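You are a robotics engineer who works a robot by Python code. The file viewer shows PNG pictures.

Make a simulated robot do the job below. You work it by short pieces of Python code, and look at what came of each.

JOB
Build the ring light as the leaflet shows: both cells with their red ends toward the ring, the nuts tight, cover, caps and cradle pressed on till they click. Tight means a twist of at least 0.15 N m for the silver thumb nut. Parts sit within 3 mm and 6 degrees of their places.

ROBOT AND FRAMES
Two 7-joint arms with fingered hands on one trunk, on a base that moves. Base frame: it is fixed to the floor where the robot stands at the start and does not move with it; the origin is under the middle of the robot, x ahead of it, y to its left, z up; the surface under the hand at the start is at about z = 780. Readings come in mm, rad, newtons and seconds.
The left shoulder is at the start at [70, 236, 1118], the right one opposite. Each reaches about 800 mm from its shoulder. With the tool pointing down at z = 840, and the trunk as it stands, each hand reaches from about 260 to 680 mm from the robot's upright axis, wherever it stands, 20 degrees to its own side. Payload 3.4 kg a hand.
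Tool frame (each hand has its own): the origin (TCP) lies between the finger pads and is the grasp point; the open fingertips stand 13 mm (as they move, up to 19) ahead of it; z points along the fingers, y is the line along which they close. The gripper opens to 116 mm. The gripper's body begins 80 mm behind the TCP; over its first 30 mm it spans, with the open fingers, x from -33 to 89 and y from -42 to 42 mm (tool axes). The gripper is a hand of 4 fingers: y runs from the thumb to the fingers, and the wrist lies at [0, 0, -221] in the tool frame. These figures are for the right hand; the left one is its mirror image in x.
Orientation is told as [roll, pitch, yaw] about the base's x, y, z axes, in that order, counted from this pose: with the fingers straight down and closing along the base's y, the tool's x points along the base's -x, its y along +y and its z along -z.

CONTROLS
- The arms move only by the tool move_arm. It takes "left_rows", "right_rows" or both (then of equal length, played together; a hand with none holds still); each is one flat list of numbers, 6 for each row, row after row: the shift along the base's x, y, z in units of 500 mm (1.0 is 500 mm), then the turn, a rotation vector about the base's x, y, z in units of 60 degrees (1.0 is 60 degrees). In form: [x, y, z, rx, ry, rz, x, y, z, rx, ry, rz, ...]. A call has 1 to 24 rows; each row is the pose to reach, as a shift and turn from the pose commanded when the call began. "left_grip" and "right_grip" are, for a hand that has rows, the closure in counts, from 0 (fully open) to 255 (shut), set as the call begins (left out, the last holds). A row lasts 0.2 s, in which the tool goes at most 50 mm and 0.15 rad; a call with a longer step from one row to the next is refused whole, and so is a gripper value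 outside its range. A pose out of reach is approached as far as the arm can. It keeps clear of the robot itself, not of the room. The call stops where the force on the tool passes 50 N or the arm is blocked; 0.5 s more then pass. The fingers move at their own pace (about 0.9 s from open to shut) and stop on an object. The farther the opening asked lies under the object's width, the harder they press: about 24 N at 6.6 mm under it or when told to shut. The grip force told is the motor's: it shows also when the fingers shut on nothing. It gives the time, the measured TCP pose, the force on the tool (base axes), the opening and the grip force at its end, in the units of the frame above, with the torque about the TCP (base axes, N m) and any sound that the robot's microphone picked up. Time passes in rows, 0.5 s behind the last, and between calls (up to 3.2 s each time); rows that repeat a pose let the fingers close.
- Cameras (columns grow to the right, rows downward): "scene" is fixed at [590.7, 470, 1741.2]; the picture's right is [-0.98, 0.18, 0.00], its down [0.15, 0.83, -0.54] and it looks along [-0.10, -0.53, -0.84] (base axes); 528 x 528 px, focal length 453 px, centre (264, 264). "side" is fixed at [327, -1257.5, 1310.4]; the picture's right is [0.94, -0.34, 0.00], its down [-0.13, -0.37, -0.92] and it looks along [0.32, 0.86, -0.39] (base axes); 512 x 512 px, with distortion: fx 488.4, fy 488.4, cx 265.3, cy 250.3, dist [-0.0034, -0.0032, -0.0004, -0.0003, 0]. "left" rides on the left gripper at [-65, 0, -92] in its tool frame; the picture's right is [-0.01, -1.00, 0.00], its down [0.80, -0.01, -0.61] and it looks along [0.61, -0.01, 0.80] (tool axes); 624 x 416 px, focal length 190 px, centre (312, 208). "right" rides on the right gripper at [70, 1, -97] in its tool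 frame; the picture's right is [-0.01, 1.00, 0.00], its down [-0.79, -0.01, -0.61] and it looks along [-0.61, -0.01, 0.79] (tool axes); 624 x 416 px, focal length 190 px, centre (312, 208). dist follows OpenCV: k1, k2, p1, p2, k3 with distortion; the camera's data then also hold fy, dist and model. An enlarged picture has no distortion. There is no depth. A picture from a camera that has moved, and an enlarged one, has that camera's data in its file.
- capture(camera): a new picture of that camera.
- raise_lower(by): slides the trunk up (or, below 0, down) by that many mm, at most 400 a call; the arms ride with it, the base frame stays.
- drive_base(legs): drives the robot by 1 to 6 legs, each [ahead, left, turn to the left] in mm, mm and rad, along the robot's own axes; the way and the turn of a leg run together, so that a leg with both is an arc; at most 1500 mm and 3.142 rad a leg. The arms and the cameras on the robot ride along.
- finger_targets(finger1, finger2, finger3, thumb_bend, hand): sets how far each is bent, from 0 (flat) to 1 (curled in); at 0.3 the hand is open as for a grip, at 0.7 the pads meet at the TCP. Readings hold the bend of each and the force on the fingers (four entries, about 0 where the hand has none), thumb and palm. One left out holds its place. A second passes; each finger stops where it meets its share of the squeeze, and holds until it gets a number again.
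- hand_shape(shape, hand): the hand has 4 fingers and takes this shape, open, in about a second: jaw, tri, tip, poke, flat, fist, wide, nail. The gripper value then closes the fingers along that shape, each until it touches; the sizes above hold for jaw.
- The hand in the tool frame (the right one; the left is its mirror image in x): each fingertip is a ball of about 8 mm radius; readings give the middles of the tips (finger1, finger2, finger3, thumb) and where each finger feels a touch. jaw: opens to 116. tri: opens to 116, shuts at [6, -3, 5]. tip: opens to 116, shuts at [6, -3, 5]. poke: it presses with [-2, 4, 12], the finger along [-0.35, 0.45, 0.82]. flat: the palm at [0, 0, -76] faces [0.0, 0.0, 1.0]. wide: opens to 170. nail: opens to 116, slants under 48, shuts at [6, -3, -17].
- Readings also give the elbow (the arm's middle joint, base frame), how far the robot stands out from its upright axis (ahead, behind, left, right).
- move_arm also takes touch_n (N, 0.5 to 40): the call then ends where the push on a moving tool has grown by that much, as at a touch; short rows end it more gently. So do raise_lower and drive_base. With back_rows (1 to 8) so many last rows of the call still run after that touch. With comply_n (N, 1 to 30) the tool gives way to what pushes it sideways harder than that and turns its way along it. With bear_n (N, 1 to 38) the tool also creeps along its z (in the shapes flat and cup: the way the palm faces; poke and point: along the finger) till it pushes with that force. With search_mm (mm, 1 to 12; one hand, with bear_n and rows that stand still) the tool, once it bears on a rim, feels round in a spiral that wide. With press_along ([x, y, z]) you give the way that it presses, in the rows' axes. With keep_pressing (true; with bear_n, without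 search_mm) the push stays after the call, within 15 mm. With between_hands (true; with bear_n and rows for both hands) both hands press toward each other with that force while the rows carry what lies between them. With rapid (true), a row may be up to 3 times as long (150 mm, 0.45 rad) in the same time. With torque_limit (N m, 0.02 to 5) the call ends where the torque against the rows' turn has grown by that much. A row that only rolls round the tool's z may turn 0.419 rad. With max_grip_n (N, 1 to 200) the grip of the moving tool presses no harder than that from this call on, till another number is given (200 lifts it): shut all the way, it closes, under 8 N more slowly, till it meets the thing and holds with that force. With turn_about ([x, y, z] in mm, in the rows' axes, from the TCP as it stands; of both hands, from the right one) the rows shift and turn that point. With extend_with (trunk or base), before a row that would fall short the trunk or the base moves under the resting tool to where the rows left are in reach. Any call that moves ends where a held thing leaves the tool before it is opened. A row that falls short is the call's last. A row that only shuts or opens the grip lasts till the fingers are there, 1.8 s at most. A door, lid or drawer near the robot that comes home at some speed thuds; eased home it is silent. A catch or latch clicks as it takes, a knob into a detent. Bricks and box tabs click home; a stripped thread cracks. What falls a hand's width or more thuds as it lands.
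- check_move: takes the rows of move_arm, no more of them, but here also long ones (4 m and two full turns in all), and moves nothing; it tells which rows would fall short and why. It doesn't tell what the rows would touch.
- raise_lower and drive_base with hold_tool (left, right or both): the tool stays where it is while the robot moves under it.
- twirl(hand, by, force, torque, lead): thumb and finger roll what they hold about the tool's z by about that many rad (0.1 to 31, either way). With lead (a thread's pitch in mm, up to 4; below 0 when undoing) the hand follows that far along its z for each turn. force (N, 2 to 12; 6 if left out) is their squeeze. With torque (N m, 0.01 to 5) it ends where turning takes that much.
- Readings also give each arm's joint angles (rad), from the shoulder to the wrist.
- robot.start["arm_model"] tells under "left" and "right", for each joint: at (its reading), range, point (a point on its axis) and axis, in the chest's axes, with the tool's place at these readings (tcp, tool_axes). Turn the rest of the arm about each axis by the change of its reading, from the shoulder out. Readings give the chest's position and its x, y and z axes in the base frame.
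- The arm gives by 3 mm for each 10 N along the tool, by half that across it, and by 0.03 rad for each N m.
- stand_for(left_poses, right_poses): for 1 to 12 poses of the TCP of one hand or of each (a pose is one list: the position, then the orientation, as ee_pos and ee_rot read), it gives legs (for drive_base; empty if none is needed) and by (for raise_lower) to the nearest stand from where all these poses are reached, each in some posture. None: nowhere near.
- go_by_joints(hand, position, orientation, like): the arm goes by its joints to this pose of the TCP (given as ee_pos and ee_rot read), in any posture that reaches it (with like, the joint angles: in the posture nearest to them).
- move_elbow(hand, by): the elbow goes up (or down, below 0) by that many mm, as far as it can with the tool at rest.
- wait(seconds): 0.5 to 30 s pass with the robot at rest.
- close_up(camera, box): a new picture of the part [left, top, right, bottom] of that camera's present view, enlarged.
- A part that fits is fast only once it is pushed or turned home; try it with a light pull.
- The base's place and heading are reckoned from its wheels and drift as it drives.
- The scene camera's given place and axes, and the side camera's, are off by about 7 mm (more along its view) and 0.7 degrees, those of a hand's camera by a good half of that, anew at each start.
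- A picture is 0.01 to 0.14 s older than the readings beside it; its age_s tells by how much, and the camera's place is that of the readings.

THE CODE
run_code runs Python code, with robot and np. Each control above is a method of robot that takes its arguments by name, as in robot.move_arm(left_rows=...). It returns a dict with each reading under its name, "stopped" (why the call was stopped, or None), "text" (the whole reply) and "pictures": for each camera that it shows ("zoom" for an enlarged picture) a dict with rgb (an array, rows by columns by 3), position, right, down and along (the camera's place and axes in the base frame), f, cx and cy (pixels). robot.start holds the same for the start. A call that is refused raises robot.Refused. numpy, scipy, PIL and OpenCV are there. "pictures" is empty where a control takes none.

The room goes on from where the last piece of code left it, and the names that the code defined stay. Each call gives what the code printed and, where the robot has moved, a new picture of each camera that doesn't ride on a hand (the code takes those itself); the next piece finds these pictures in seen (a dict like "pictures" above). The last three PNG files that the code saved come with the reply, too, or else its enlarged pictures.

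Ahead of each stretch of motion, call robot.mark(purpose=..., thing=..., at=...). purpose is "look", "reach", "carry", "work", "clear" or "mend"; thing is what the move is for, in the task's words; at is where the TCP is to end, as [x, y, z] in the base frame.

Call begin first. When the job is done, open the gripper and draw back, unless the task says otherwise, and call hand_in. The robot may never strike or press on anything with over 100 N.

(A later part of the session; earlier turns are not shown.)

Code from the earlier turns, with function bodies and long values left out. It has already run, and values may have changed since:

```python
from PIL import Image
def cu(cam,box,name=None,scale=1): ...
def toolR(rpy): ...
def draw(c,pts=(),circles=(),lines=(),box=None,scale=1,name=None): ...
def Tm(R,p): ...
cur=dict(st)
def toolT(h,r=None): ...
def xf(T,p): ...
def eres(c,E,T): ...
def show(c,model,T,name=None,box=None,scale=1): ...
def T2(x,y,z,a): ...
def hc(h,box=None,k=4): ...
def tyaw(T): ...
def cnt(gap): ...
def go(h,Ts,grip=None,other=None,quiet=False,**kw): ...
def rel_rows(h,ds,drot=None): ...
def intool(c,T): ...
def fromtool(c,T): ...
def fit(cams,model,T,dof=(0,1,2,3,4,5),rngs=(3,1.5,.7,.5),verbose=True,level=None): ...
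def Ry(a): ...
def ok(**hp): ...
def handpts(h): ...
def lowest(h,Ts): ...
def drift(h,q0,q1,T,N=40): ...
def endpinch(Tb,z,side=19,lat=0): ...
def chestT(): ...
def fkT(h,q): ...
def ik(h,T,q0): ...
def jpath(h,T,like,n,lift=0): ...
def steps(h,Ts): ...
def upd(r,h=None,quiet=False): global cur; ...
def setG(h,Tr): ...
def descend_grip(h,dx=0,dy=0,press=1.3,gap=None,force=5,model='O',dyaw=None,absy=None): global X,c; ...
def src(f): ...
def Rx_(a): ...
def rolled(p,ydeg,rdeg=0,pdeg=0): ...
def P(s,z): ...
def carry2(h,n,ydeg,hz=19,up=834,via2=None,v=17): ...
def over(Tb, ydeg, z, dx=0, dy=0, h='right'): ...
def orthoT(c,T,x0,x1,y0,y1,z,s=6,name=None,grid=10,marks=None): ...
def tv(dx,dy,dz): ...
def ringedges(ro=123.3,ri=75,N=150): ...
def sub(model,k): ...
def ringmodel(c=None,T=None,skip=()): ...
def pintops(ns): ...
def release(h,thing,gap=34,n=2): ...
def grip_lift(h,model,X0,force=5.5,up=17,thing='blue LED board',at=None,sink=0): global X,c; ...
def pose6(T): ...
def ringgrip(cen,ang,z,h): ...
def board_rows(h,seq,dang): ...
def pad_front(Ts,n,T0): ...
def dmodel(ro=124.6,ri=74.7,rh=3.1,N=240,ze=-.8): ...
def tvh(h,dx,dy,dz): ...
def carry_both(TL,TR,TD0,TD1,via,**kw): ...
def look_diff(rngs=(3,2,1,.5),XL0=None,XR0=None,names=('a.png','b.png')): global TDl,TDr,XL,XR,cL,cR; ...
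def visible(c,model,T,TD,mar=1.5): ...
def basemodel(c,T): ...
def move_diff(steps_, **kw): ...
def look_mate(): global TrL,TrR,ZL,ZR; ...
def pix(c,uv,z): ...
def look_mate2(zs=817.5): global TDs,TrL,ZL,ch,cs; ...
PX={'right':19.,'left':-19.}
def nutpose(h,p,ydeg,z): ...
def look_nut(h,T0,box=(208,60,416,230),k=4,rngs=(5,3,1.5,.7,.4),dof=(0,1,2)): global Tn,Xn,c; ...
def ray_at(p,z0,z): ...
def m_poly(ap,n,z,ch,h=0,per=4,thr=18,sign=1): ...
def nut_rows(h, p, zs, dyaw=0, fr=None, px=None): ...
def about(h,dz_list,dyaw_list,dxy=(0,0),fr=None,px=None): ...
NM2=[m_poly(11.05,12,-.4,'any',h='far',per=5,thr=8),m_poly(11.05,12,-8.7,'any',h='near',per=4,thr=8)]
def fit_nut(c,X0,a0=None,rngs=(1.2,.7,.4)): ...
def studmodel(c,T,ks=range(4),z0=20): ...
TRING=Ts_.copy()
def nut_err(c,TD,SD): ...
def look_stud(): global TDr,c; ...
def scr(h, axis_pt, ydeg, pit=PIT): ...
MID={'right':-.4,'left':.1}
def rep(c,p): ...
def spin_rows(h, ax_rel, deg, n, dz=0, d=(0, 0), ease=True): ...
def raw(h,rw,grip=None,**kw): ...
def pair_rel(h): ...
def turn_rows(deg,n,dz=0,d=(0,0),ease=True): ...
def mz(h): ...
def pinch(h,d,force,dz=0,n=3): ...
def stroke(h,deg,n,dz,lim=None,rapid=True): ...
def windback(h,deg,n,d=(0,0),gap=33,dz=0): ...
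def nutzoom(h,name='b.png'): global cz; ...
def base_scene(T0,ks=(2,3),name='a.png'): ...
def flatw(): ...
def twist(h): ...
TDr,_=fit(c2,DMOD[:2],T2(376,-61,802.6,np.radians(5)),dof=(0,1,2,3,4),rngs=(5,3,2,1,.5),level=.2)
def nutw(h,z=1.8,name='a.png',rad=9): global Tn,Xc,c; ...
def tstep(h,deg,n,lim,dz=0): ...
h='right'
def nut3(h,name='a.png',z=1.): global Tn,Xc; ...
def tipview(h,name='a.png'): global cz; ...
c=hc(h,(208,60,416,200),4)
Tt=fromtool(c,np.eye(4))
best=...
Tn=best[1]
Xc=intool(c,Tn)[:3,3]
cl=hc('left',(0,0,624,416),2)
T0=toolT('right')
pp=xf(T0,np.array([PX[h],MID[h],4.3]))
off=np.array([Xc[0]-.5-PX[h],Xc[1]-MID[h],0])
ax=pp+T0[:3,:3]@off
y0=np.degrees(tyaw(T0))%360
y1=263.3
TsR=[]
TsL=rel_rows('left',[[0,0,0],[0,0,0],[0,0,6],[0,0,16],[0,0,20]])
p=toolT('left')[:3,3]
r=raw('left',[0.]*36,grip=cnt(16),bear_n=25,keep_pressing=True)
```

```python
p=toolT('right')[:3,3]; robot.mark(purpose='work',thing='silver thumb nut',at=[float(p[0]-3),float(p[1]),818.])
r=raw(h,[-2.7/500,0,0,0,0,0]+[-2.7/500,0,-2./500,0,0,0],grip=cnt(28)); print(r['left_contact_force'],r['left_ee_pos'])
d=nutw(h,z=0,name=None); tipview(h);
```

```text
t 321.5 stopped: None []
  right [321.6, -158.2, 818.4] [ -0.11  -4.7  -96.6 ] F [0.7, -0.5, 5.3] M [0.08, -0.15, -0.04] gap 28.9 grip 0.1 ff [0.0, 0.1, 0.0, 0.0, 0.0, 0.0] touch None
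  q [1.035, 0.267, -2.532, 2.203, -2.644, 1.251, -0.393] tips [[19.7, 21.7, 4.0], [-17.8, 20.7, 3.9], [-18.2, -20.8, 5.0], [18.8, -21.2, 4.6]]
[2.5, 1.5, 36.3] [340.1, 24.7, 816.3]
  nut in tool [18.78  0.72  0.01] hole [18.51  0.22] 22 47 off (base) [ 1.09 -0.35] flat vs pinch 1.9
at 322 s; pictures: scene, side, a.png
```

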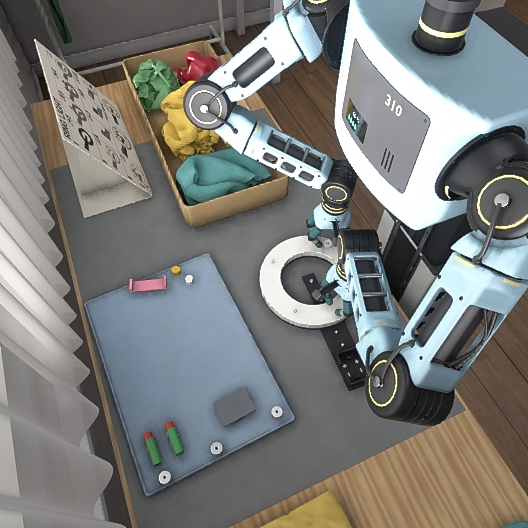

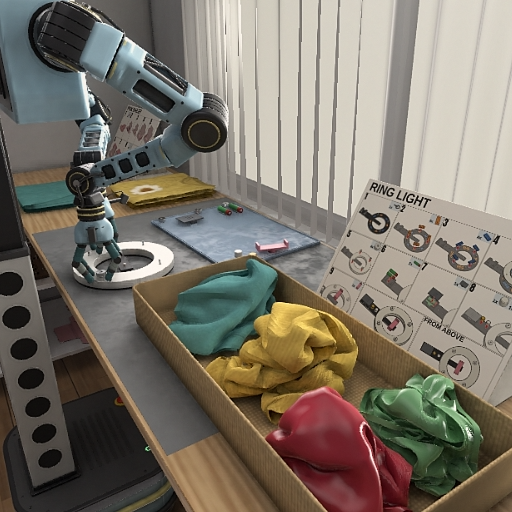

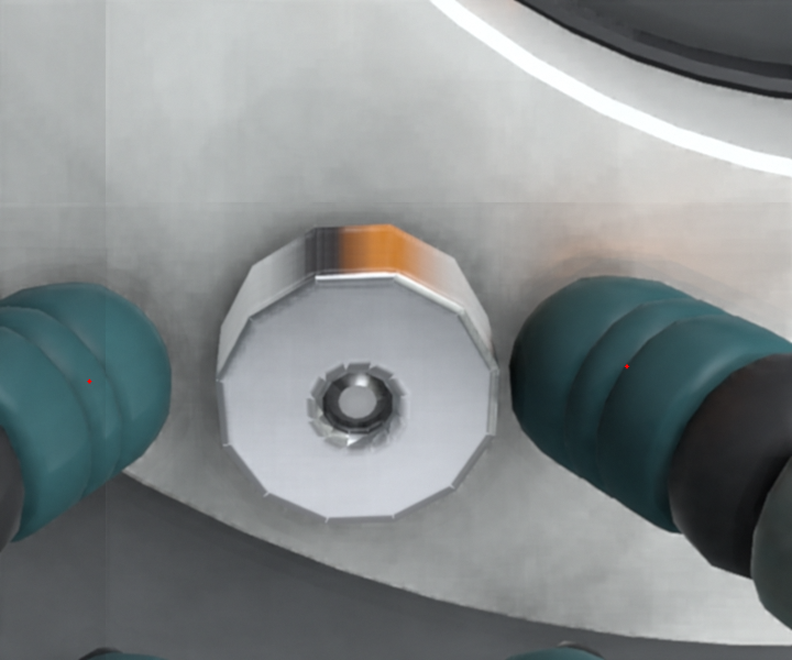

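```python
r=pinch(h,(0.4,0),20,dz=0.3,n=4); d=nutw(h,z=0,name=None); print('twist',twist(h),'flat',flatw()); ims=[tipview(h,None)]
def tstep(h,deg,n,lim=None,dz=0,d=(0,0),z=0):
    kw={} if lim is None else dict(torque_limit=lim)
    r=robot.move_arm(**{h+'_rows':turn_rows(deg,n,dz,d,ease=False)},turn_about=[float(v) for v in pair_rel(h)],**kw); upd(r,h,quiet=True)
    nutw(h,z=z,name=None); Ft=toolT(h)[:3,:3].T@np.array(r[h+'_contact_force'])
    print(r['stopped'],'t',r['t'],'yaw',(np.degrees(tyaw(toolT(h)))%360).round(1),'flat',flatw(),'z',r[h+'_ee_pos'][2],'TWIST',twist(h).round(3),'Ftool',Ft,'M',r[h+'_moment'],r[h+'_finger forces'],np.array(r[h+'_fingertips'])[[0,3]].tolist(),r.get(h+'_touch'),[l for l in r['text'].split('\n') if 'sound' in l or 'heard' in l])
    ims.append(tipview(h,None)); return r
if abs(Xc[0]-19)<2: r=tstep(h,-8,2,.22)
Image.fromarray(np.hstack([i[150:600,130:600] for i in ims])).save('a.png')
```

```text
t 323.0 stopped: None []
  right [320.3, -159.8, 820.2] [ -0.29  -4.35 -96.6 ] F [-2.6, 0.0, 4.2] M [0.1, -0.06, 0.04] gap 6.9 grip 17.3 ff [0.3, 0.0, 0.0, 0.0, 1.2, 0.1] touch [[18.4, 12.6, 4.9], None, None, [18.8, -9.4, 5.7]]
  q [1.038, 0.271, -2.534, 2.21, -2.648, 1.25, -0.393] tips [[18.7, 17.9, 5.7], [-19.3, 10.6, 4.1], [-19.2, -5.7, 4.2], [18.5, -12.3, 5.9]]
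  nut in tool [20.3   0.53 -0.11] hole [19.74  1.09] 17 36 off (base) [1.07 1.18] flat vs pinch -1.4
twist -0.010957685954142475 flat 21.9
  nut in tool [26.21 -0.95 -0.52] hole [27.35 -1.21] 10 14 off (base) [1.27 7.1 ] flat vs pinch -13.8
stopped in row 2 (right hand): the force on the tool passed its limit at 78 N (the readings are from after the stop); the commanded pose is now the measured one t 324.5 yaw 255.6 flat 1.7 z 828.2 TWIST -0.007 Ftool [-0.8  -3.   -4.84] M [0.17, 0.01, 0.07] [0.1, 0.1, 0.0, 0.1, 0.0, 0.0] [[19.5, 2.5, 0.1], [18.7, -4.0, 1.1]] None []
at 324 s; hardest force stop 78 N; pictures: scene, side, a.png
```

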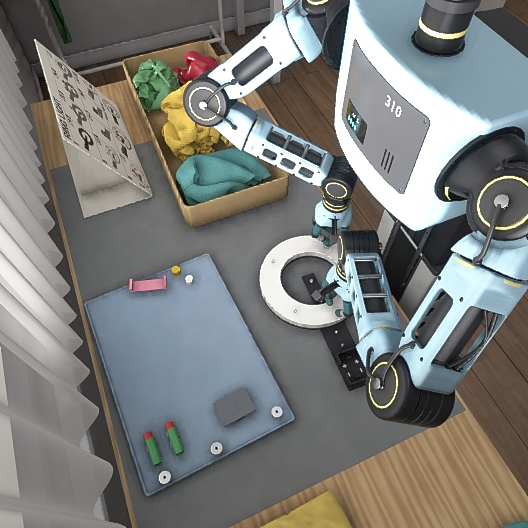

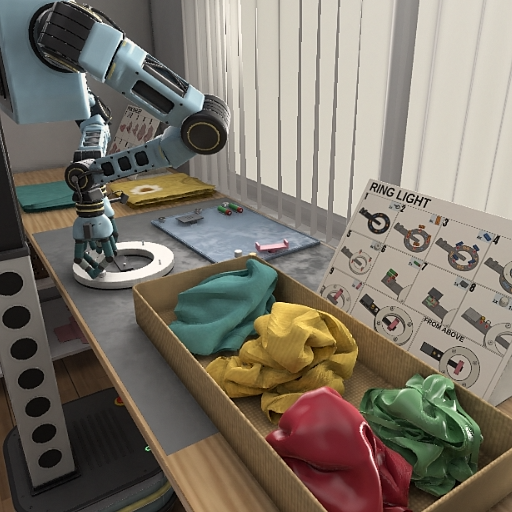

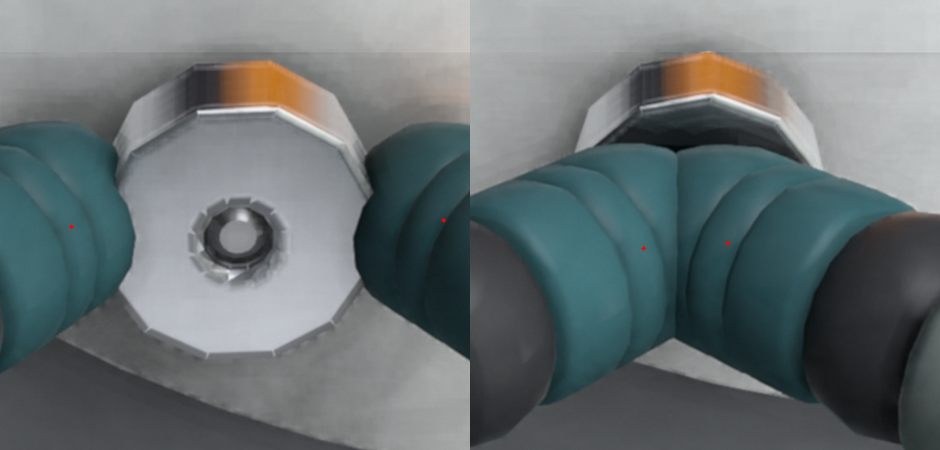

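```python
print(r['text'])
cl=hc('left',(208,100,560,330),3); draw(cl,name='b.png')
c=hc(h,(208,60,416,230),4); draw(c,name='a.png')
cz=cu('side',(50,190,190,330)); draw(cz,scale=2,name='c.png')
```

```text
t: 324.5
left_ee_pos: [339.6, 25.8, 818.2]
left_ee_rot: [-0.002, -0.007, 0.396]
left_contact_force: [-0.5, -0.4, 2.7]
left_moment: [-0.02, 0.04, 0.01]
left_finger_gap: 15.4
left_gripper_force: 0.0
left_shape: tip
left_bend: [0.65, 0.64, 0.65, 0.65]
left_finger forces: [0.0, 0.7, 0.9, 0.0, 0.5, 0.0]
left_fingertips: [[-19.4, 16.5, 5.2], [18.8, 16.2, 4.4], [18.8, -15.8, 4.7], [-18.0, -16.2, 5.7]]
left_touch: [-, [22.8, 17.8, 13.8], [22.0, -17.0, 13.7], [-17.5, -16.4, 14.6]]
left_joint angles: [0.675, 0.459, -2.011, 2.075, -2.71, 1.403, 0.543]
left_elbow: [367.4, 321.4, 1116.0]
right_ee_pos: [319.9, -156.6, 828.2]
right_ee_rot: [-0.004, -0.071, -1.822]
right_contact_force: [-3.0, 0.3, 4.9]
right_moment: [0.17, 0.01, 0.07]
right_finger_gap: 5.4
right_gripper_force: 20.5
right_shape: tip
right_bend: [0.73, 0.75, 0.71, 0.69]
right_finger forces: [0.1, 0.1, 0.0, 0.1, 0.0, 0.0]
right_fingertips: [[19.5, 2.5, 0.1], [-18.5, -1.4, -0.5], [-19.8, -5.9, 4.5], [18.7, -4.0, 1.1]]
right_joint angles: [1.019, 0.314, -2.498, 2.241, -2.658, 1.281, -0.295]
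right_elbow: [561.4, -289.6, 1168.0]
right joints allow a turn about the tool's z of: [3.665, -2.793]
trunk travel left (down, up): [-832.0, 108.0]
robot x, y, heading: [224.3, -54.3, 0.213]
stands out: [362.0, 263.0, 401.0, 373.0]
chest position: [221.4, -52.1, 1324.1]
chest axes: [[0.9782, 0.2077, -0.0014], [-0.2077, 0.9782, 0.0], [0.0014, 0.0003, 1.0]]
stops so far: 1, the hardest at 78 N
stopped in row 2 (right hand): the force on the tool passed its limit at 78 N (the readings are from after the stop); the commanded pose is now the measured one
at 324 s; pictures: b.png, a.png, c.png
```

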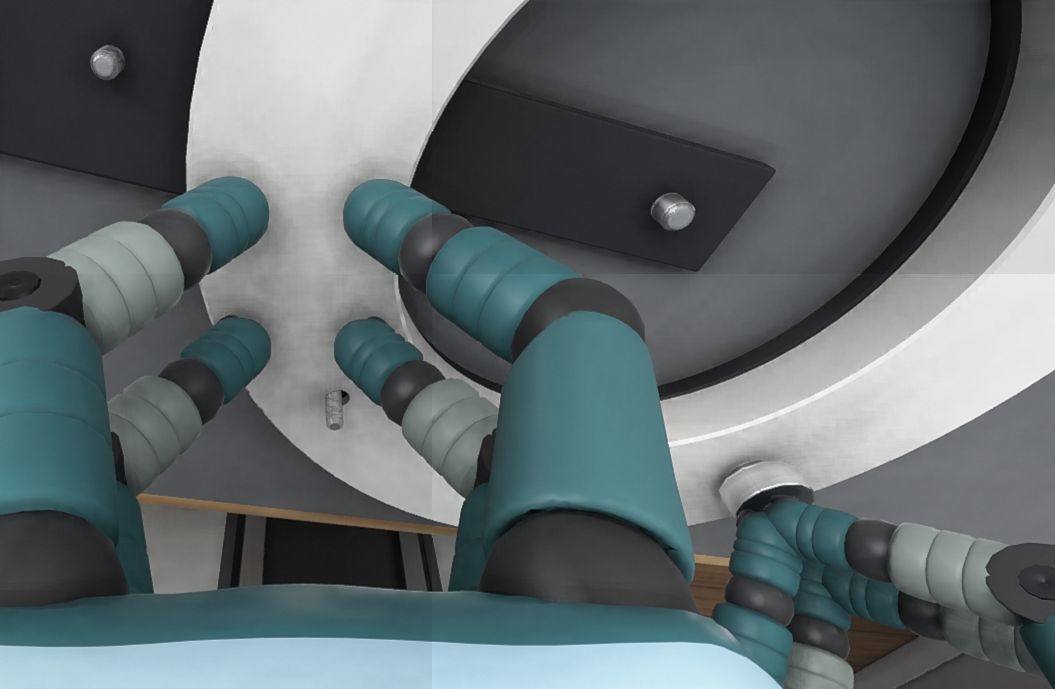

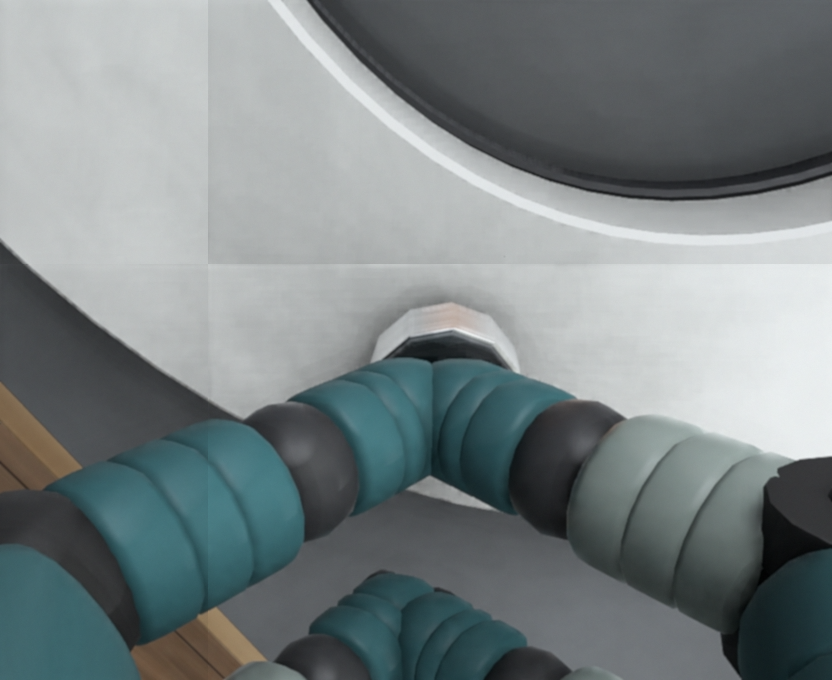

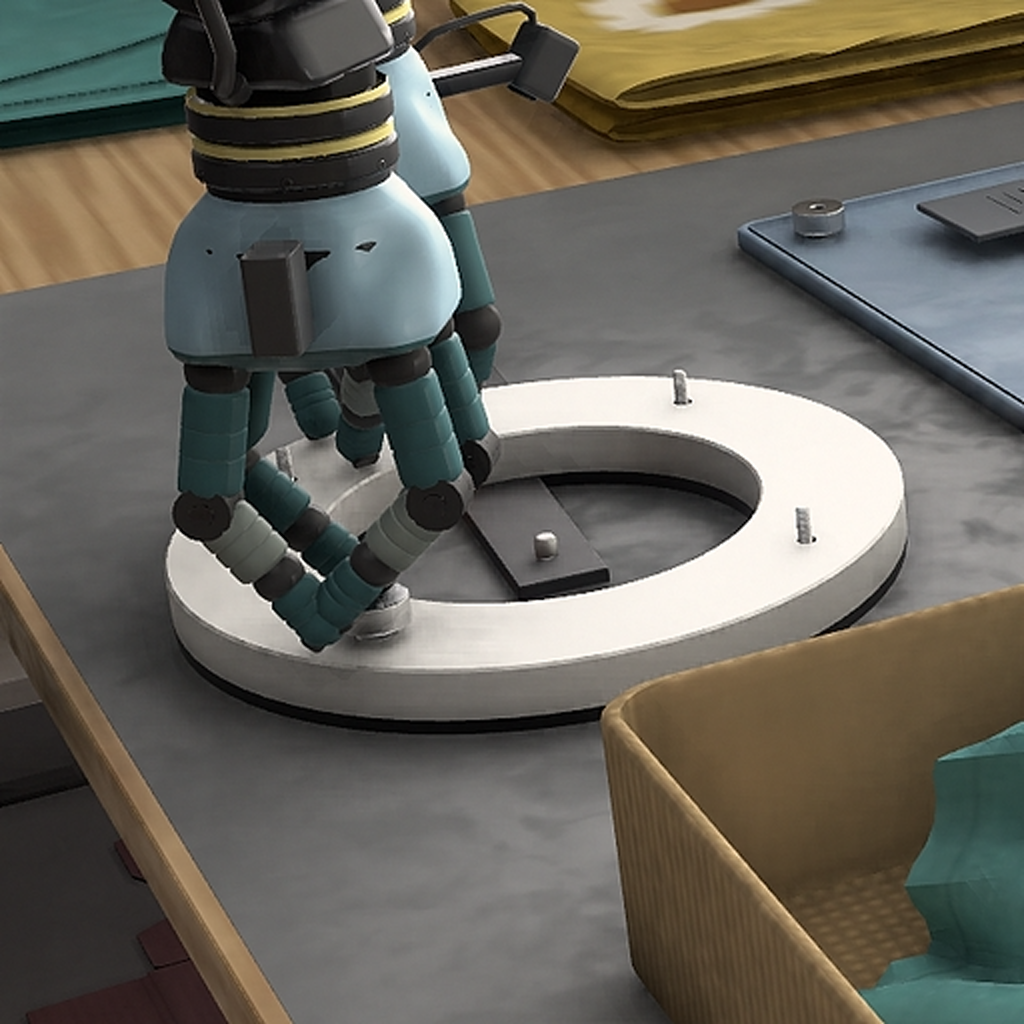

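```python
for i in range(3):
    q=robot.capture(camera='right'); print([k for k in q.keys()][:40] if i==0 else '')
    print({k:q[k] for k in q if k in('t','right_contact_force','right_finger forces','right_fingertips','left_finger forces','right_ee_pos')})
print(q['text'][:1500])
```

```text
['stopped', 'text', 'taken', 'pictures']
{}

{}

{}
taken
at 324 s; pictures: none, as the robot has not moved
```

```python
Tprev=Tm(toolR([np.radians(-.11),np.radians(-4.7),np.radians(-96.6)]),[321.6,-158.2,818.4]); ax=xf(Tprev,np.array([18.9,0.5,4.3])); print(ax)
ax[2]=814.6
Tg=scr(h,ax,257.5); T0=toolT(h); up=Tg.copy(); up[2,3]=T0[2,3]+1
robot.mark(purpose='mend',thing='silver thumb nut',at=[float(v) for v in Tg[:3,3]])
r=go('right',[up,up,up,Tg],grip=cnt(31),other=('left',rel_rows('left',[[0,0,-1],[0,0,-2],[0,0,-2.5],[0,0,-2.5]]),None),max_grip_n=16)
d=nutw(h,z=1.5,name=None); print(flatw()); tipview(h);
```

```text
[ 324.21 -139.89  812.56]
t 325.9 stopped: None ['stops so far: 1, the hardest at 78 N']
  left [339.2, 25.6, 818.2] [ 0.17 -0.4  22.57] F [1.3, 1.8, 6.5] M [0.06, 0.17, -0.04] gap 17.5 grip 0.1 ff [0.0, 6.5, 0.0, 0.0, 0.0, 0.1] touch [None, [20.1, 17.4, 13.9], None, None]
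  right [322.1, -157.2, 819.2] [  -0.06   -4.81 -102.9 ] F [1.2, -0.8, 3.3] M [0.05, -0.12, 0.0] gap 32.0 grip 0.1 ff [3.4, 0.0, 0.0, 0.1, 0.2, 0.0] touch [[22.6, 26.6, 13.6], None, None, None]
  err [-1.52 -0.91  1.28] [-0.02 -0.05  0.41] q [1.014, 0.3, -2.506, 2.203, -2.646, 1.262, -0.326] chest z 1324.8
  tips [[18.9, 25.5, 5.4], [-18.8, 23.0, 5.1], [-18.5, -22.4, 4.8], [19.2, -23.8, 4.2]]
  nut in tool [17.18 -1.38  1.66] hole [17.07 -1.3 ] 30 46 off (base) [-1.36 -1.55] flat vs pinch 10.5
27.5
at 326 s; pictures: scene, side, a.png
```

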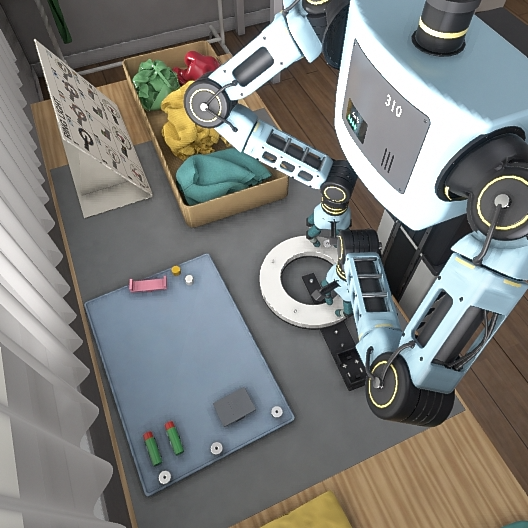

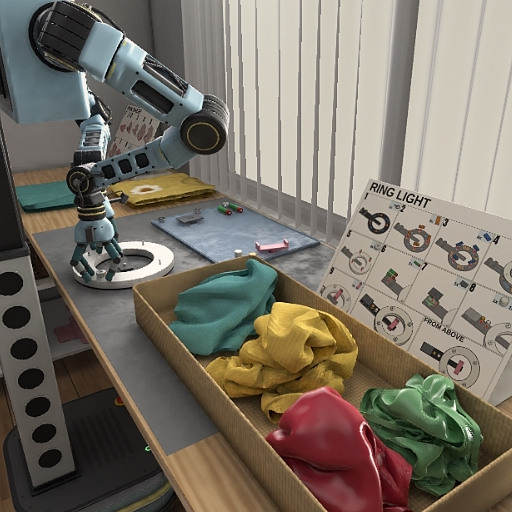

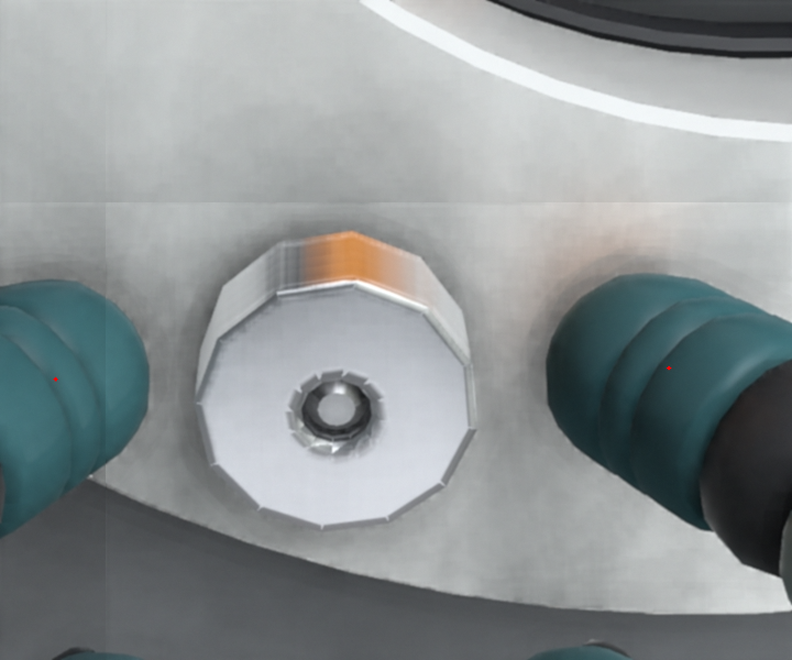

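```python
p=toolT('right')[:3,3]; robot.mark(purpose='work',thing='silver thumb nut',at=[float(p[0]-1.4),float(p[1]-1.5),819.])
rw=[-.7/500,-.8/500,1./500,0,0,2/60]+[-1.3/500,-1.4/500,.4/500,0,0,3/60]
r=robot.move_arm(right_rows=rw,right_grip=cnt(26),turn_about=[float(v) for v in pair_rel(h)]); upd(r)
d=nutw(h,z=1.,name=None); print(flatw(),cur['right_fingertips']); ims=[tipview(h,None)]
if abs(Xc[0]-19)<1.3 and abs(Xc[1])<1.8:
    r=robot.finger_targets(finger1=.70,thumb_bend=.70,hand='right'); upd(r); print(r['right_bend'],r['right_fingertips'])
    d=nutw(h,z=1.,name=None); print(flatw(),twist(h)); ims.append(tipview(h,None))
Image.fromarray(np.hstack([i[150:600,100:620] for i in ims])).save('a.png')
```

```text
t 327.0 stopped: None ['stops so far: 1, the hardest at 78 N']
  left [339.2, 25.6, 818.3] [ 0.17 -0.4  22.57] F [1.3, 1.6, 6.6] M [0.06, 0.18, -0.05] gap 15.8 grip 0.0 ff [0.1, 7.1, 0.1, 0.0, 0.0, 0.0] touch [None, [20.5, 17.1, 13.9], None, None]
  right [320.6, -158.6, 821.0] [  0.06  -4.87 -99.81] F [0.5, 0.3, 1.6] M [0.06, 0.01, 0.02] gap 26.0 grip 0.1 ff [0.8, 0.1, 0.0, 0.1, 0.8, 0.0] touch [[23.0, 22.8, 14.1], None, None, [23.6, -23.5, 13.6]]
  nut in tool [18.69  1.12  1.02] hole [18.46  0.52] 23 43 off (base) [ 1.45 -0.57] flat vs pinch 5.9
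26.1 [[19.0, 22.4, 4.9], [-18.5, 20.5, 3.9], [-18.9, -19.8, 4.8], [19.5, -22.3, 5.2]]
t 328.4 stopped: None ['stops so far: 1, the hardest at 78 N']
  left [337.6, 25.5, 817.8] [-0.23 -0.46 22.75] F [1.5, 0.2, 5.8] M [-0.05, 0.0, 0.01] gap 15.8 grip 0.1 ff [0.4, 2.5, 1.1, 0.0, 1.9, 0.0] touch [None, [21.4, 17.2, 13.8], [22.0, -16.8, 14.0], [-15.7, -17.4, 14.1]]
  right [316.9, -158.0, 822.2] [ -0.23  -4.58 -99.18] F [-8.9, 2.7, 5.2] M [0.13, -0.07, 0.2] gap 19.1 grip 10.9 ff [8.9, 0.0, 0.0, 0.0, 13.3, 0.0] touch [[20.6, 21.0, 12.3], None, None, [19.4, -6.4, 7.1]]
[0.59, 0.61, 0.61, 0.7] [[18.2, 23.1, 6.9], [-18.9, 21.6, 4.1], [-19.2, -21.0, 4.7], [18.5, -11.3, 6.8]]
  nut in tool [19.77  4.02  0.91] hole [19.33  4.42] 18 36 off (base) [4.49 0.05] flat vs pinch 5.1
25.9 0.014745964241488468
at 328 s; pictures: scene, side, a.png
```

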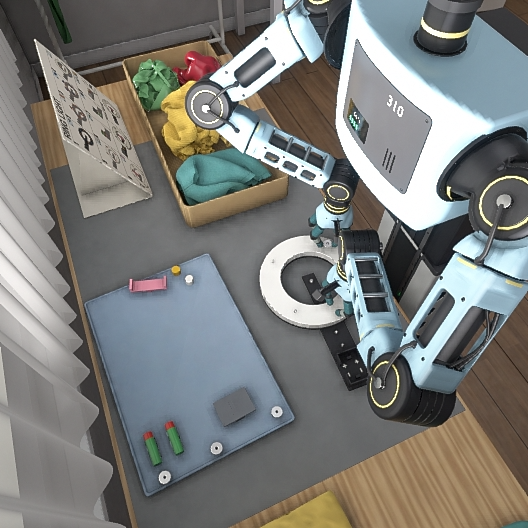

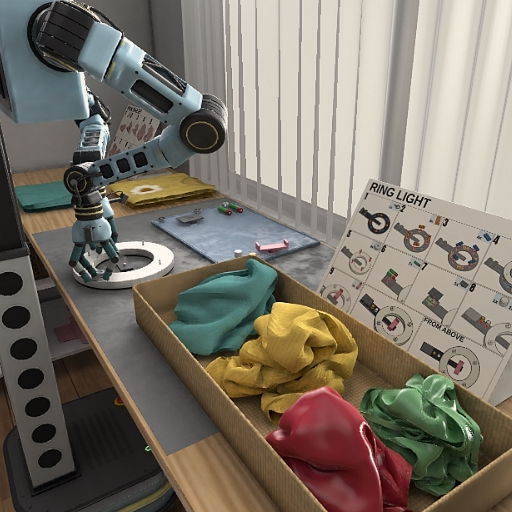

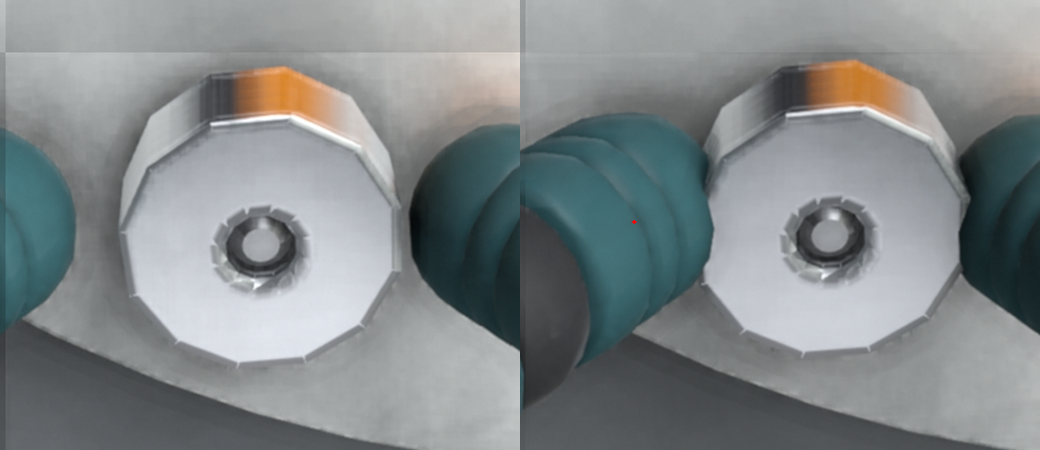

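```python
r=raw(h,[0,0,.6/500,0,0,0]*2,grip=cnt(27)); d=nutw(h,z=1.5,name=None); print(flatw()); tipview(h);
```

```text
t 329.9 stopped: None ['stops so far: 1, the hardest at 78 N']
  right [322.4, -160.6, 820.3] [ -0.06  -4.81 -99.75] F [1.5, 0.0, 0.7] M [0.01, -0.04, -0.03] gap 24.6 grip 0.0 ff [1.4, 0.0, 0.0, 0.0, 0.1, 0.1] touch [[18.0, 13.8, 4.2], None, None, None]
  q [1.023, 0.284, -2.522, 2.204, -2.648, 1.262, -0.358] tips [[18.9, 18.8, 3.7], [-20.0, 12.1, 1.3], [-19.2, -11.2, 1.1], [18.7, -16.0, 3.3]]
  nut in tool [17.88  1.69  1.59] hole [17.79  1.77] 31 45 off (base) [ 1.87 -1.46] flat vs pinch 5.0
25.2
at 330 s; pictures: scene, side, a.png
```

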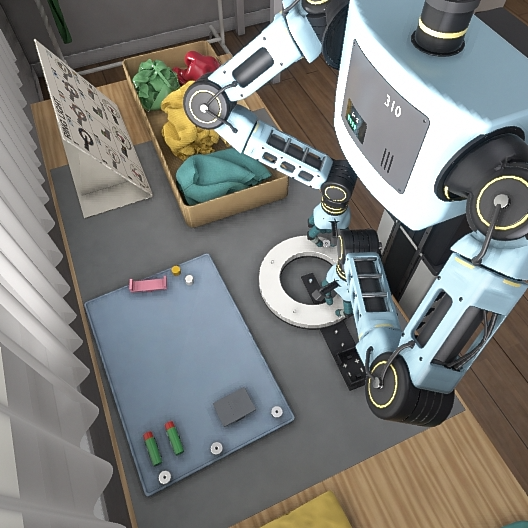

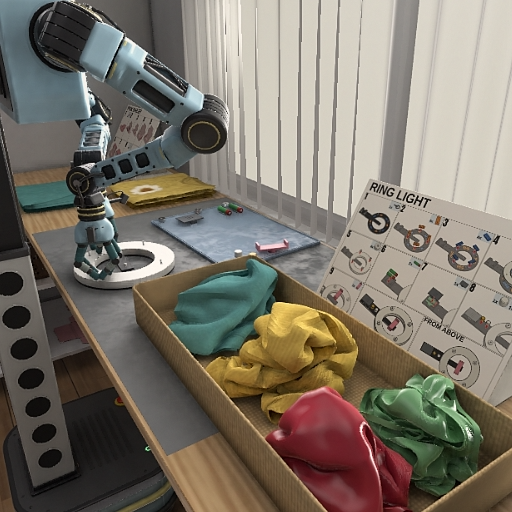

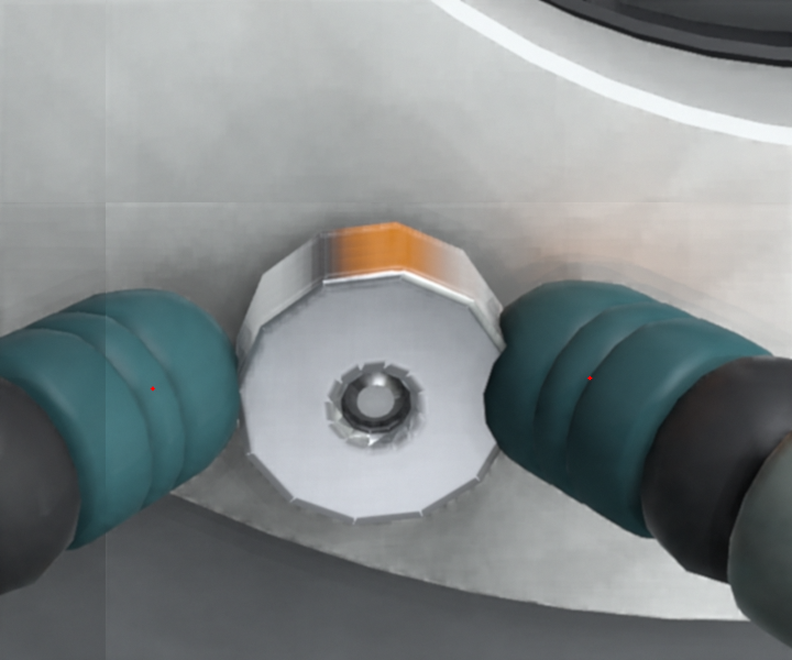

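```python
r=raw(h,[.6/500,-.9/500,-1.2/500,0,0,0]); d=nutw(h,z=.8,name=None); ims=[tipview(h,None)]; print(r['right_shape'],r['right_bend'])
if r['right_contact_force'][2]<2.5 and abs(Xc[0]-19)<1.5:
    r=robot.finger_targets(finger1=.71,thumb_bend=.71,hand='right'); upd(r); print(r['right_bend'],r['right_fingertips'])
    d=nutw(h,z=.8,name=None); print(flatw(),twist(h)); ims.append(tipview(h,None))
Image.fromarray(np.hstack([i[150:600,100:620] for i in ims])).save('a.png')
```

```text
t 330.7 stopped: None ['stops so far: 1, the hardest at 78 N']
  right [321.6, -159.9, 820.3] [  0.06  -4.58 -99.64] F [0.6, 1.2, 4.8] M [0.07, -0.14, 0.01] gap 27.3 grip 0.0 ff [4.4, 0.1, 0.1, 0.1, 0.1, 0.1] touch [[23.0, 23.8, 14.0], None, None, None]
  q [1.025, 0.286, -2.525, 2.208, -2.655, 1.26, -0.358] tips [[19.1, 21.8, 4.8], [-19.5, 20.5, 4.0], [-19.3, -21.5, 4.5], [18.6, -20.6, 4.2]]
  nut in tool [18.85  3.12  0.8 ] hole [18.75  3.  ] 23 42 off (base) [ 3.45 -0.73] flat vs pinch 6.4
tip [0.6, 0.61, 0.61, 0.6]
at 331 s; pictures: scene, side, a.png
```

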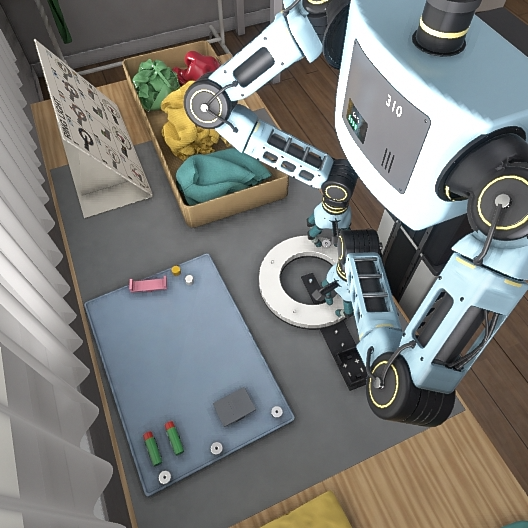

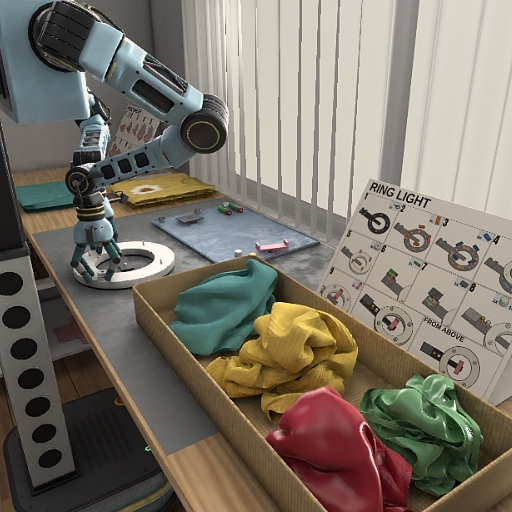

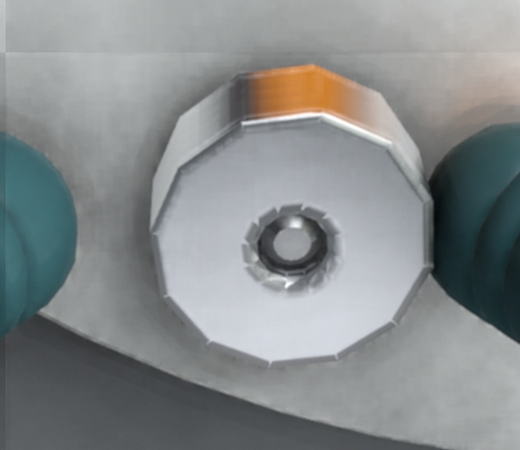

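```python
r=raw(h,[.8/500,0,1.6/500,0,0,0]+[2.3/500,-.4/500,1.6/500,0,0,0]); d=nutw(h,z=1.5,name=None); ims=[tipview(h,None)]
if r['right_contact_force'][2]<1.2 and abs(Xc[0]-19)<1.5 and abs(Xc[1])<2:
    r=robot.finger_targets(finger1=.71,thumb_bend=.71,hand='right'); upd(r); print(r['right_bend'],r['right_fingertips'])
    d=nutw(h,z=1.5,name=None); print(flatw(),twist(h)); ims.append(tipview(h,None))
Image.fromarray(np.hstack([i[150:600,100:620] for i in ims])).save('a.png')
```

```text
t 331.7 stopped: None ['stops so far: 1, the hardest at 78 N']
  right [322.1, -160.1, 819.9] [ -0.11  -4.81 -99.64] F [-0.1, -1.4, 0.3] M [-0.01, -0.01, 0.01] gap 27.3 grip 0.1 ff [0.0, 0.0, 0.0, 0.0, 0.0, 0.0] touch None
  q [1.031, 0.291, -2.525, 2.21, -2.648, 1.257, -0.363] tips [[19.1, 21.8, 4.8], [-19.5, 20.5, 4.0], [-19.3, -21.5, 4.5], [19.1, -21.9, 5.2]]
  nut in tool [19.73  1.05  1.43] hole [19.38  0.74] 22 39 off (base) [1.55 0.47] flat vs pinch 6.9
t 333.0 stopped: None ['stops so far: 1, the hardest at 78 N']
  left [337.6, 25.1, 817.8] [-0.29 -0.46 22.69] F [0.4, 0.1, 5.6] M [-0.06, 0.09, 0.04] gap 16.3 grip 0.0 ff [0.1, 2.5, 3.2, 0.0, 0.1, 0.0] touch [None, [19.0, 17.0, 14.0], [19.7, -17.3, 13.9], None]
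  right [320.0, -160.1, 821.5] [  0.06  -4.7  -99.41] F [-7.4, 1.7, 4.9] M [0.1, -0.19, 0.12] gap 19.1 grip 12.4 ff [11.6, 0.0, 0.0, 0.1, 13.8, 0.0] touch [[22.0, 20.8, 13.4], None, None, [19.6, -7.4, 6.6]]
[0.6, 0.61, 0.61, 0.69] [[19.1, 22.3, 6.4], [-19.5, 20.5, 4.0], [-19.3, -21.5, 4.5], [17.3, -12.1, 6.1]]
  nut in tool [20.98  3.6   1.33] hole [20.24  3.64] 20 34 off (base) [4.27 1.28] flat vs pinch 4.2
24.7 -0.03824416603247585
at 333 s; pictures: scene, side, a.png
```

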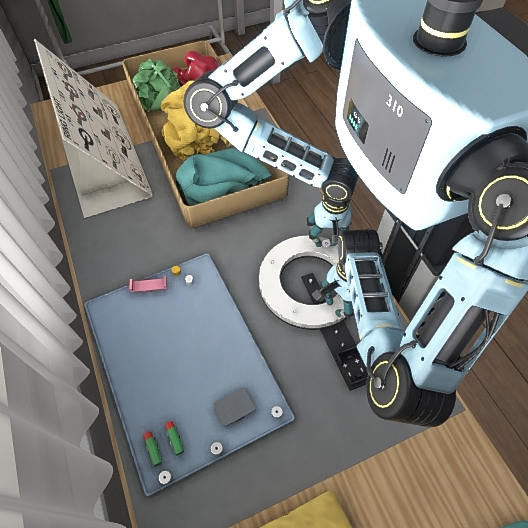

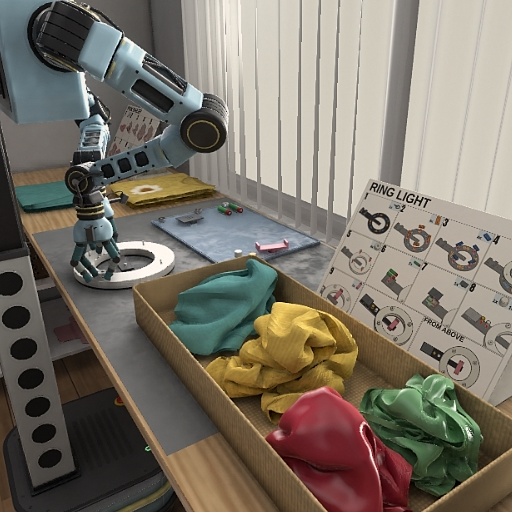

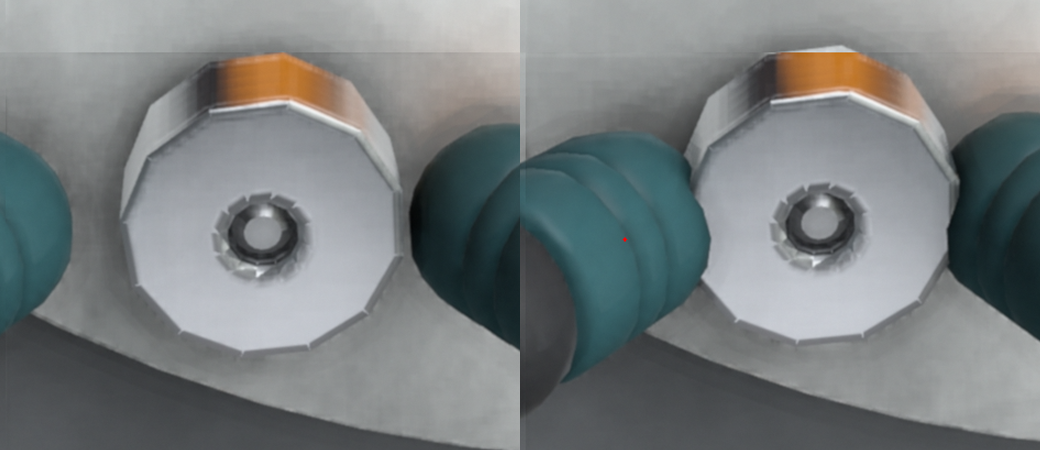

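```python
r=raw(h,[0,0,1./500,0,0,0]+[0,0,2./500,0,0,0]*2); d=nutw(h,z=1.5,name=None); print(r['right_bend'],flatw(),twist(h),toolT(h)[:3,:3].T@np.array(r['right_contact_force'])); tipview(h);
```

```text
t 334.3 stopped: None ['stops so far: 1, the hardest at 78 N']
  right [319.5, -157.8, 828.3] [ -0.46  -4.3  -99.29] F [-3.6, -0.4, 19.7] M [0.32, 0.05, 0.11] gap 8.6 grip 13.0 ff [2.9, 0.1, 0.0, 0.1, 23.1, 0.0] touch [[17.8, 17.2, 10.5], None, None, [17.7, -3.2, 10.9]]
  q [1.044, 0.298, -2.522, 2.239, -2.651, 1.262, -0.361] tips [[19.0, 19.8, 7.5], [-19.5, 20.5, 4.0], [-19.3, -21.5, 4.5], [17.7, -3.9, 4.0]]
  nut in tool [21.09  5.58  1.28] hole [21.89  4.51] 15 28 off (base) [6.23 1.08] flat vs pinch -0.4
[0.61, 0.61, 0.61, 0.7] 20.3 0.04439439777887366 [ -2.45  -3.64 -19.54]
at 334 s; pictures: scene, side, a.png
```

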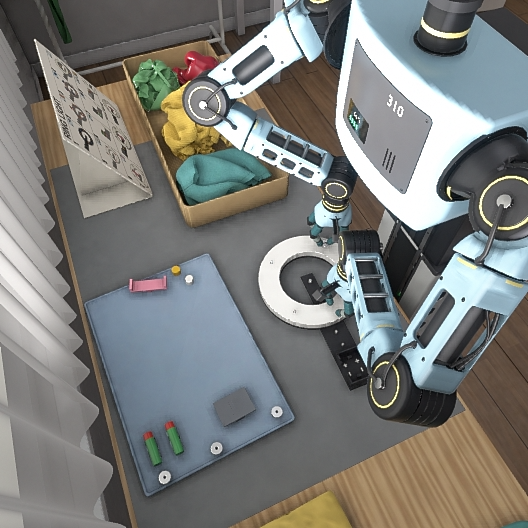

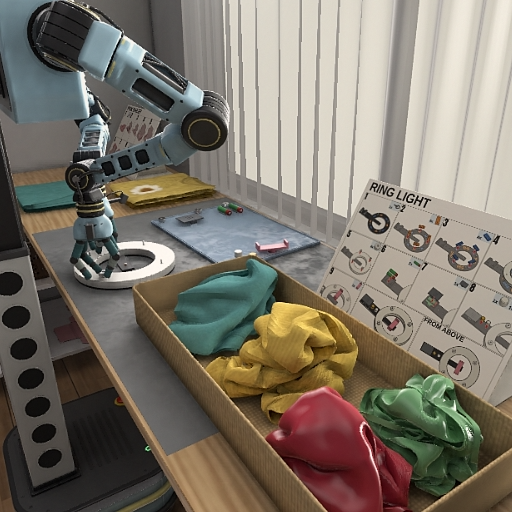

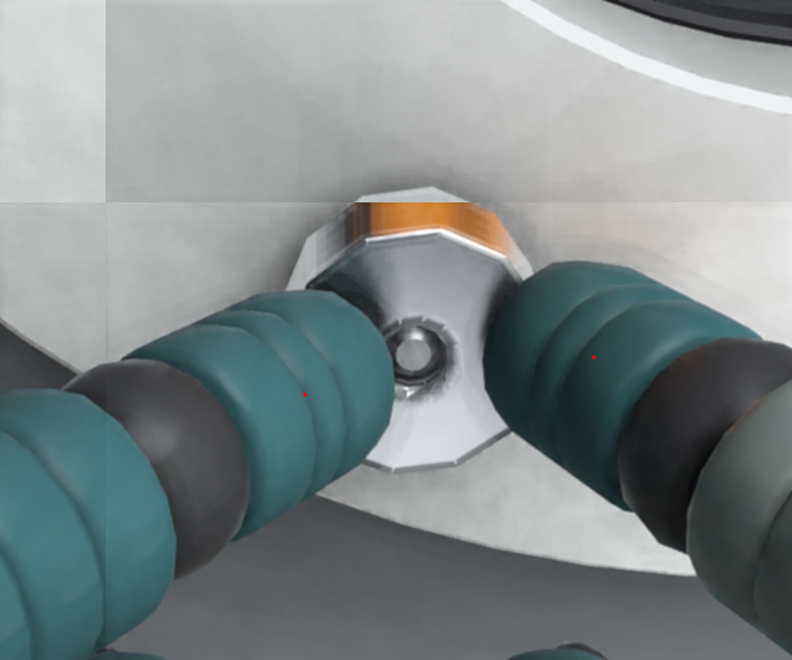

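```python
p=toolT('right')[:3,3]; robot.mark(purpose='mend',thing='silver thumb nut',at=[float(p[0]),float(p[1]),829.])
r=raw(h,[0,0,6.5/500,0,0,0]*5,grip=cnt(32)); 
c=hc(h,(208,90,416,230),4); Tt=fromtool(c,np.eye(4)); best=None
for a in np.radians(np.arange(0,30,5)):
  for y_ in (1,3,5):
    p0=xf(Tt,np.array([20.,y_,10.5])); T,E=fit(c,NM2,T2(*p0,a),dof=(0,1,2,5),rngs=(2,1,.6,.4),verbose=False); r_=eres(c,E[0],T); sc=(abs(r_)<1).sum()
    if best is None or sc>best[0]: best=(sc,T,len(r_))
Tn=best[1]; Xc=intool(c,Tn)[:3,3]; print(best[0],best[2],Xc,flatw(),Tn[:3,3]); show(c,NM2,Tn,'a.png'); print(r['left_contact_force'],r['left_ee_pos'])
```

```text
t 335.5 stopped: None ['stops so far: 1, the hardest at 78 N']
  right [322.3, -160.0, 828.6] [ -0.06  -4.7  -99.64] F [0.2, -0.6, 0.0] M [-0.01, -0.03, 0.01] gap 33.9 grip 0.1 ff [0.0, 0.0, 0.0, 0.1, 0.1, 0.0] touch None
  q [1.047, 0.297, -2.519, 2.244, -2.639, 1.276, -0.358] tips [[19.0, 24.5, 4.5], [-19.3, 24.9, 4.1], [-19.4, -24.4, 5.3], [17.9, -23.9, 4.1]]
44 55 [18.92  2.72 13.59] 27.3 [ 328.89 -145.25  815.31]
[-1.3, -0.4, 6.2] [337.6, 25.1, 817.8]
at 336 s; pictures: scene, side, a.png
```

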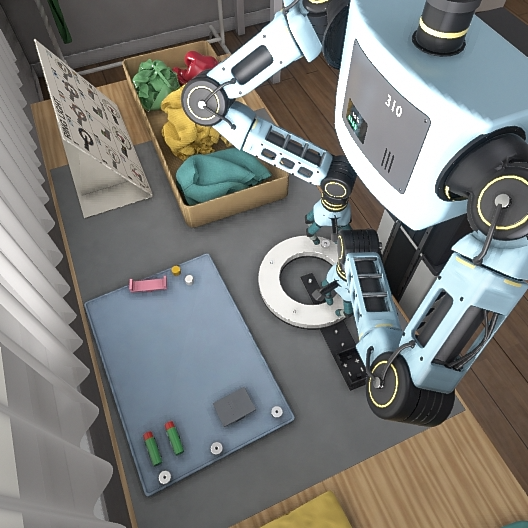

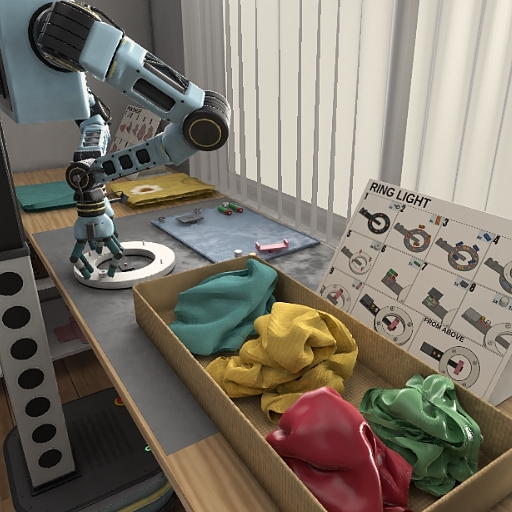

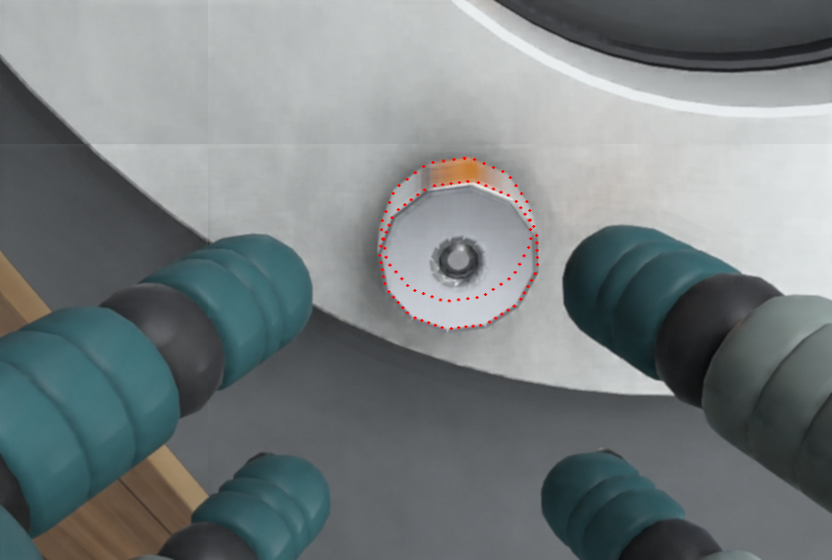

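```python
R=toolT(h)[:3,:3]; dd=R@[.8,2.4,0]; p=toolT(h)[:3,3]
robot.mark(purpose='reach',thing='silver thumb nut',at=[float(p[0]+dd[0]),float(p[1]+dd[1]),float(p[2]-8.2)])
rw=[dd[0]/500,dd[1]/500,-3/500,0,0,1/60]+[dd[0]/500,dd[1]/500,-8.2/500,0,0,1.5/60]*2
r=robot.move_arm(right_rows=rw,left_rows=[0,0,-1.5/500,0,0,0]+[0,0,-3/500,0,0,0]*2,right_grip=cnt(27)); upd(r)
d=nutw(h,z=1.,name=None); print(flatw(),cur['right_fingertips'],cur['left_fingertips']); tipview(h);
```

```text
t 336.7 stopped: None ['stops so far: 1, the hardest at 78 N']
  left [339.0, 24.6, 817.3] [ 0.   -0.52 22.69] F [-0.9, 0.6, 9.1] M [0.04, -0.08, -0.02] gap 14.0 grip 0.0 ff [0.6, 1.0, 0.6, 0.0, 0.5, 0.1] touch [[-18.5, 16.7, 14.0], [18.4, 17.3, 14.6], [19.0, -17.3, 14.4], [-17.1, -17.4, 13.6]]
  right [324.6, -160.9, 820.4] [ -0.06  -4.81 -98.26] F [0.4, 0.1, 1.2] M [0.01, -0.02, -0.01] gap 25.6 grip 0.0 ff [0.1, 0.0, 0.0, 0.2, 0.1, 0.1] touch None
  nut in tool [18.81  0.41  1.01] hole [19.2   0.52] 21 45 off (base) [ 0.77 -0.31] flat vs pinch 6.3
28.0 [[18.7, 22.2, 4.3], [-17.7, 21.0, 3.7], [-19.3, -21.0, 5.6], [17.7, -20.7, 4.3]] [[-18.8, 15.8, 4.7], [18.6, 16.0, 4.8], [19.5, -16.6, 5.1], [-19.2, -16.0, 4.5]]
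at 337 s; pictures: scene, side, a.png
```

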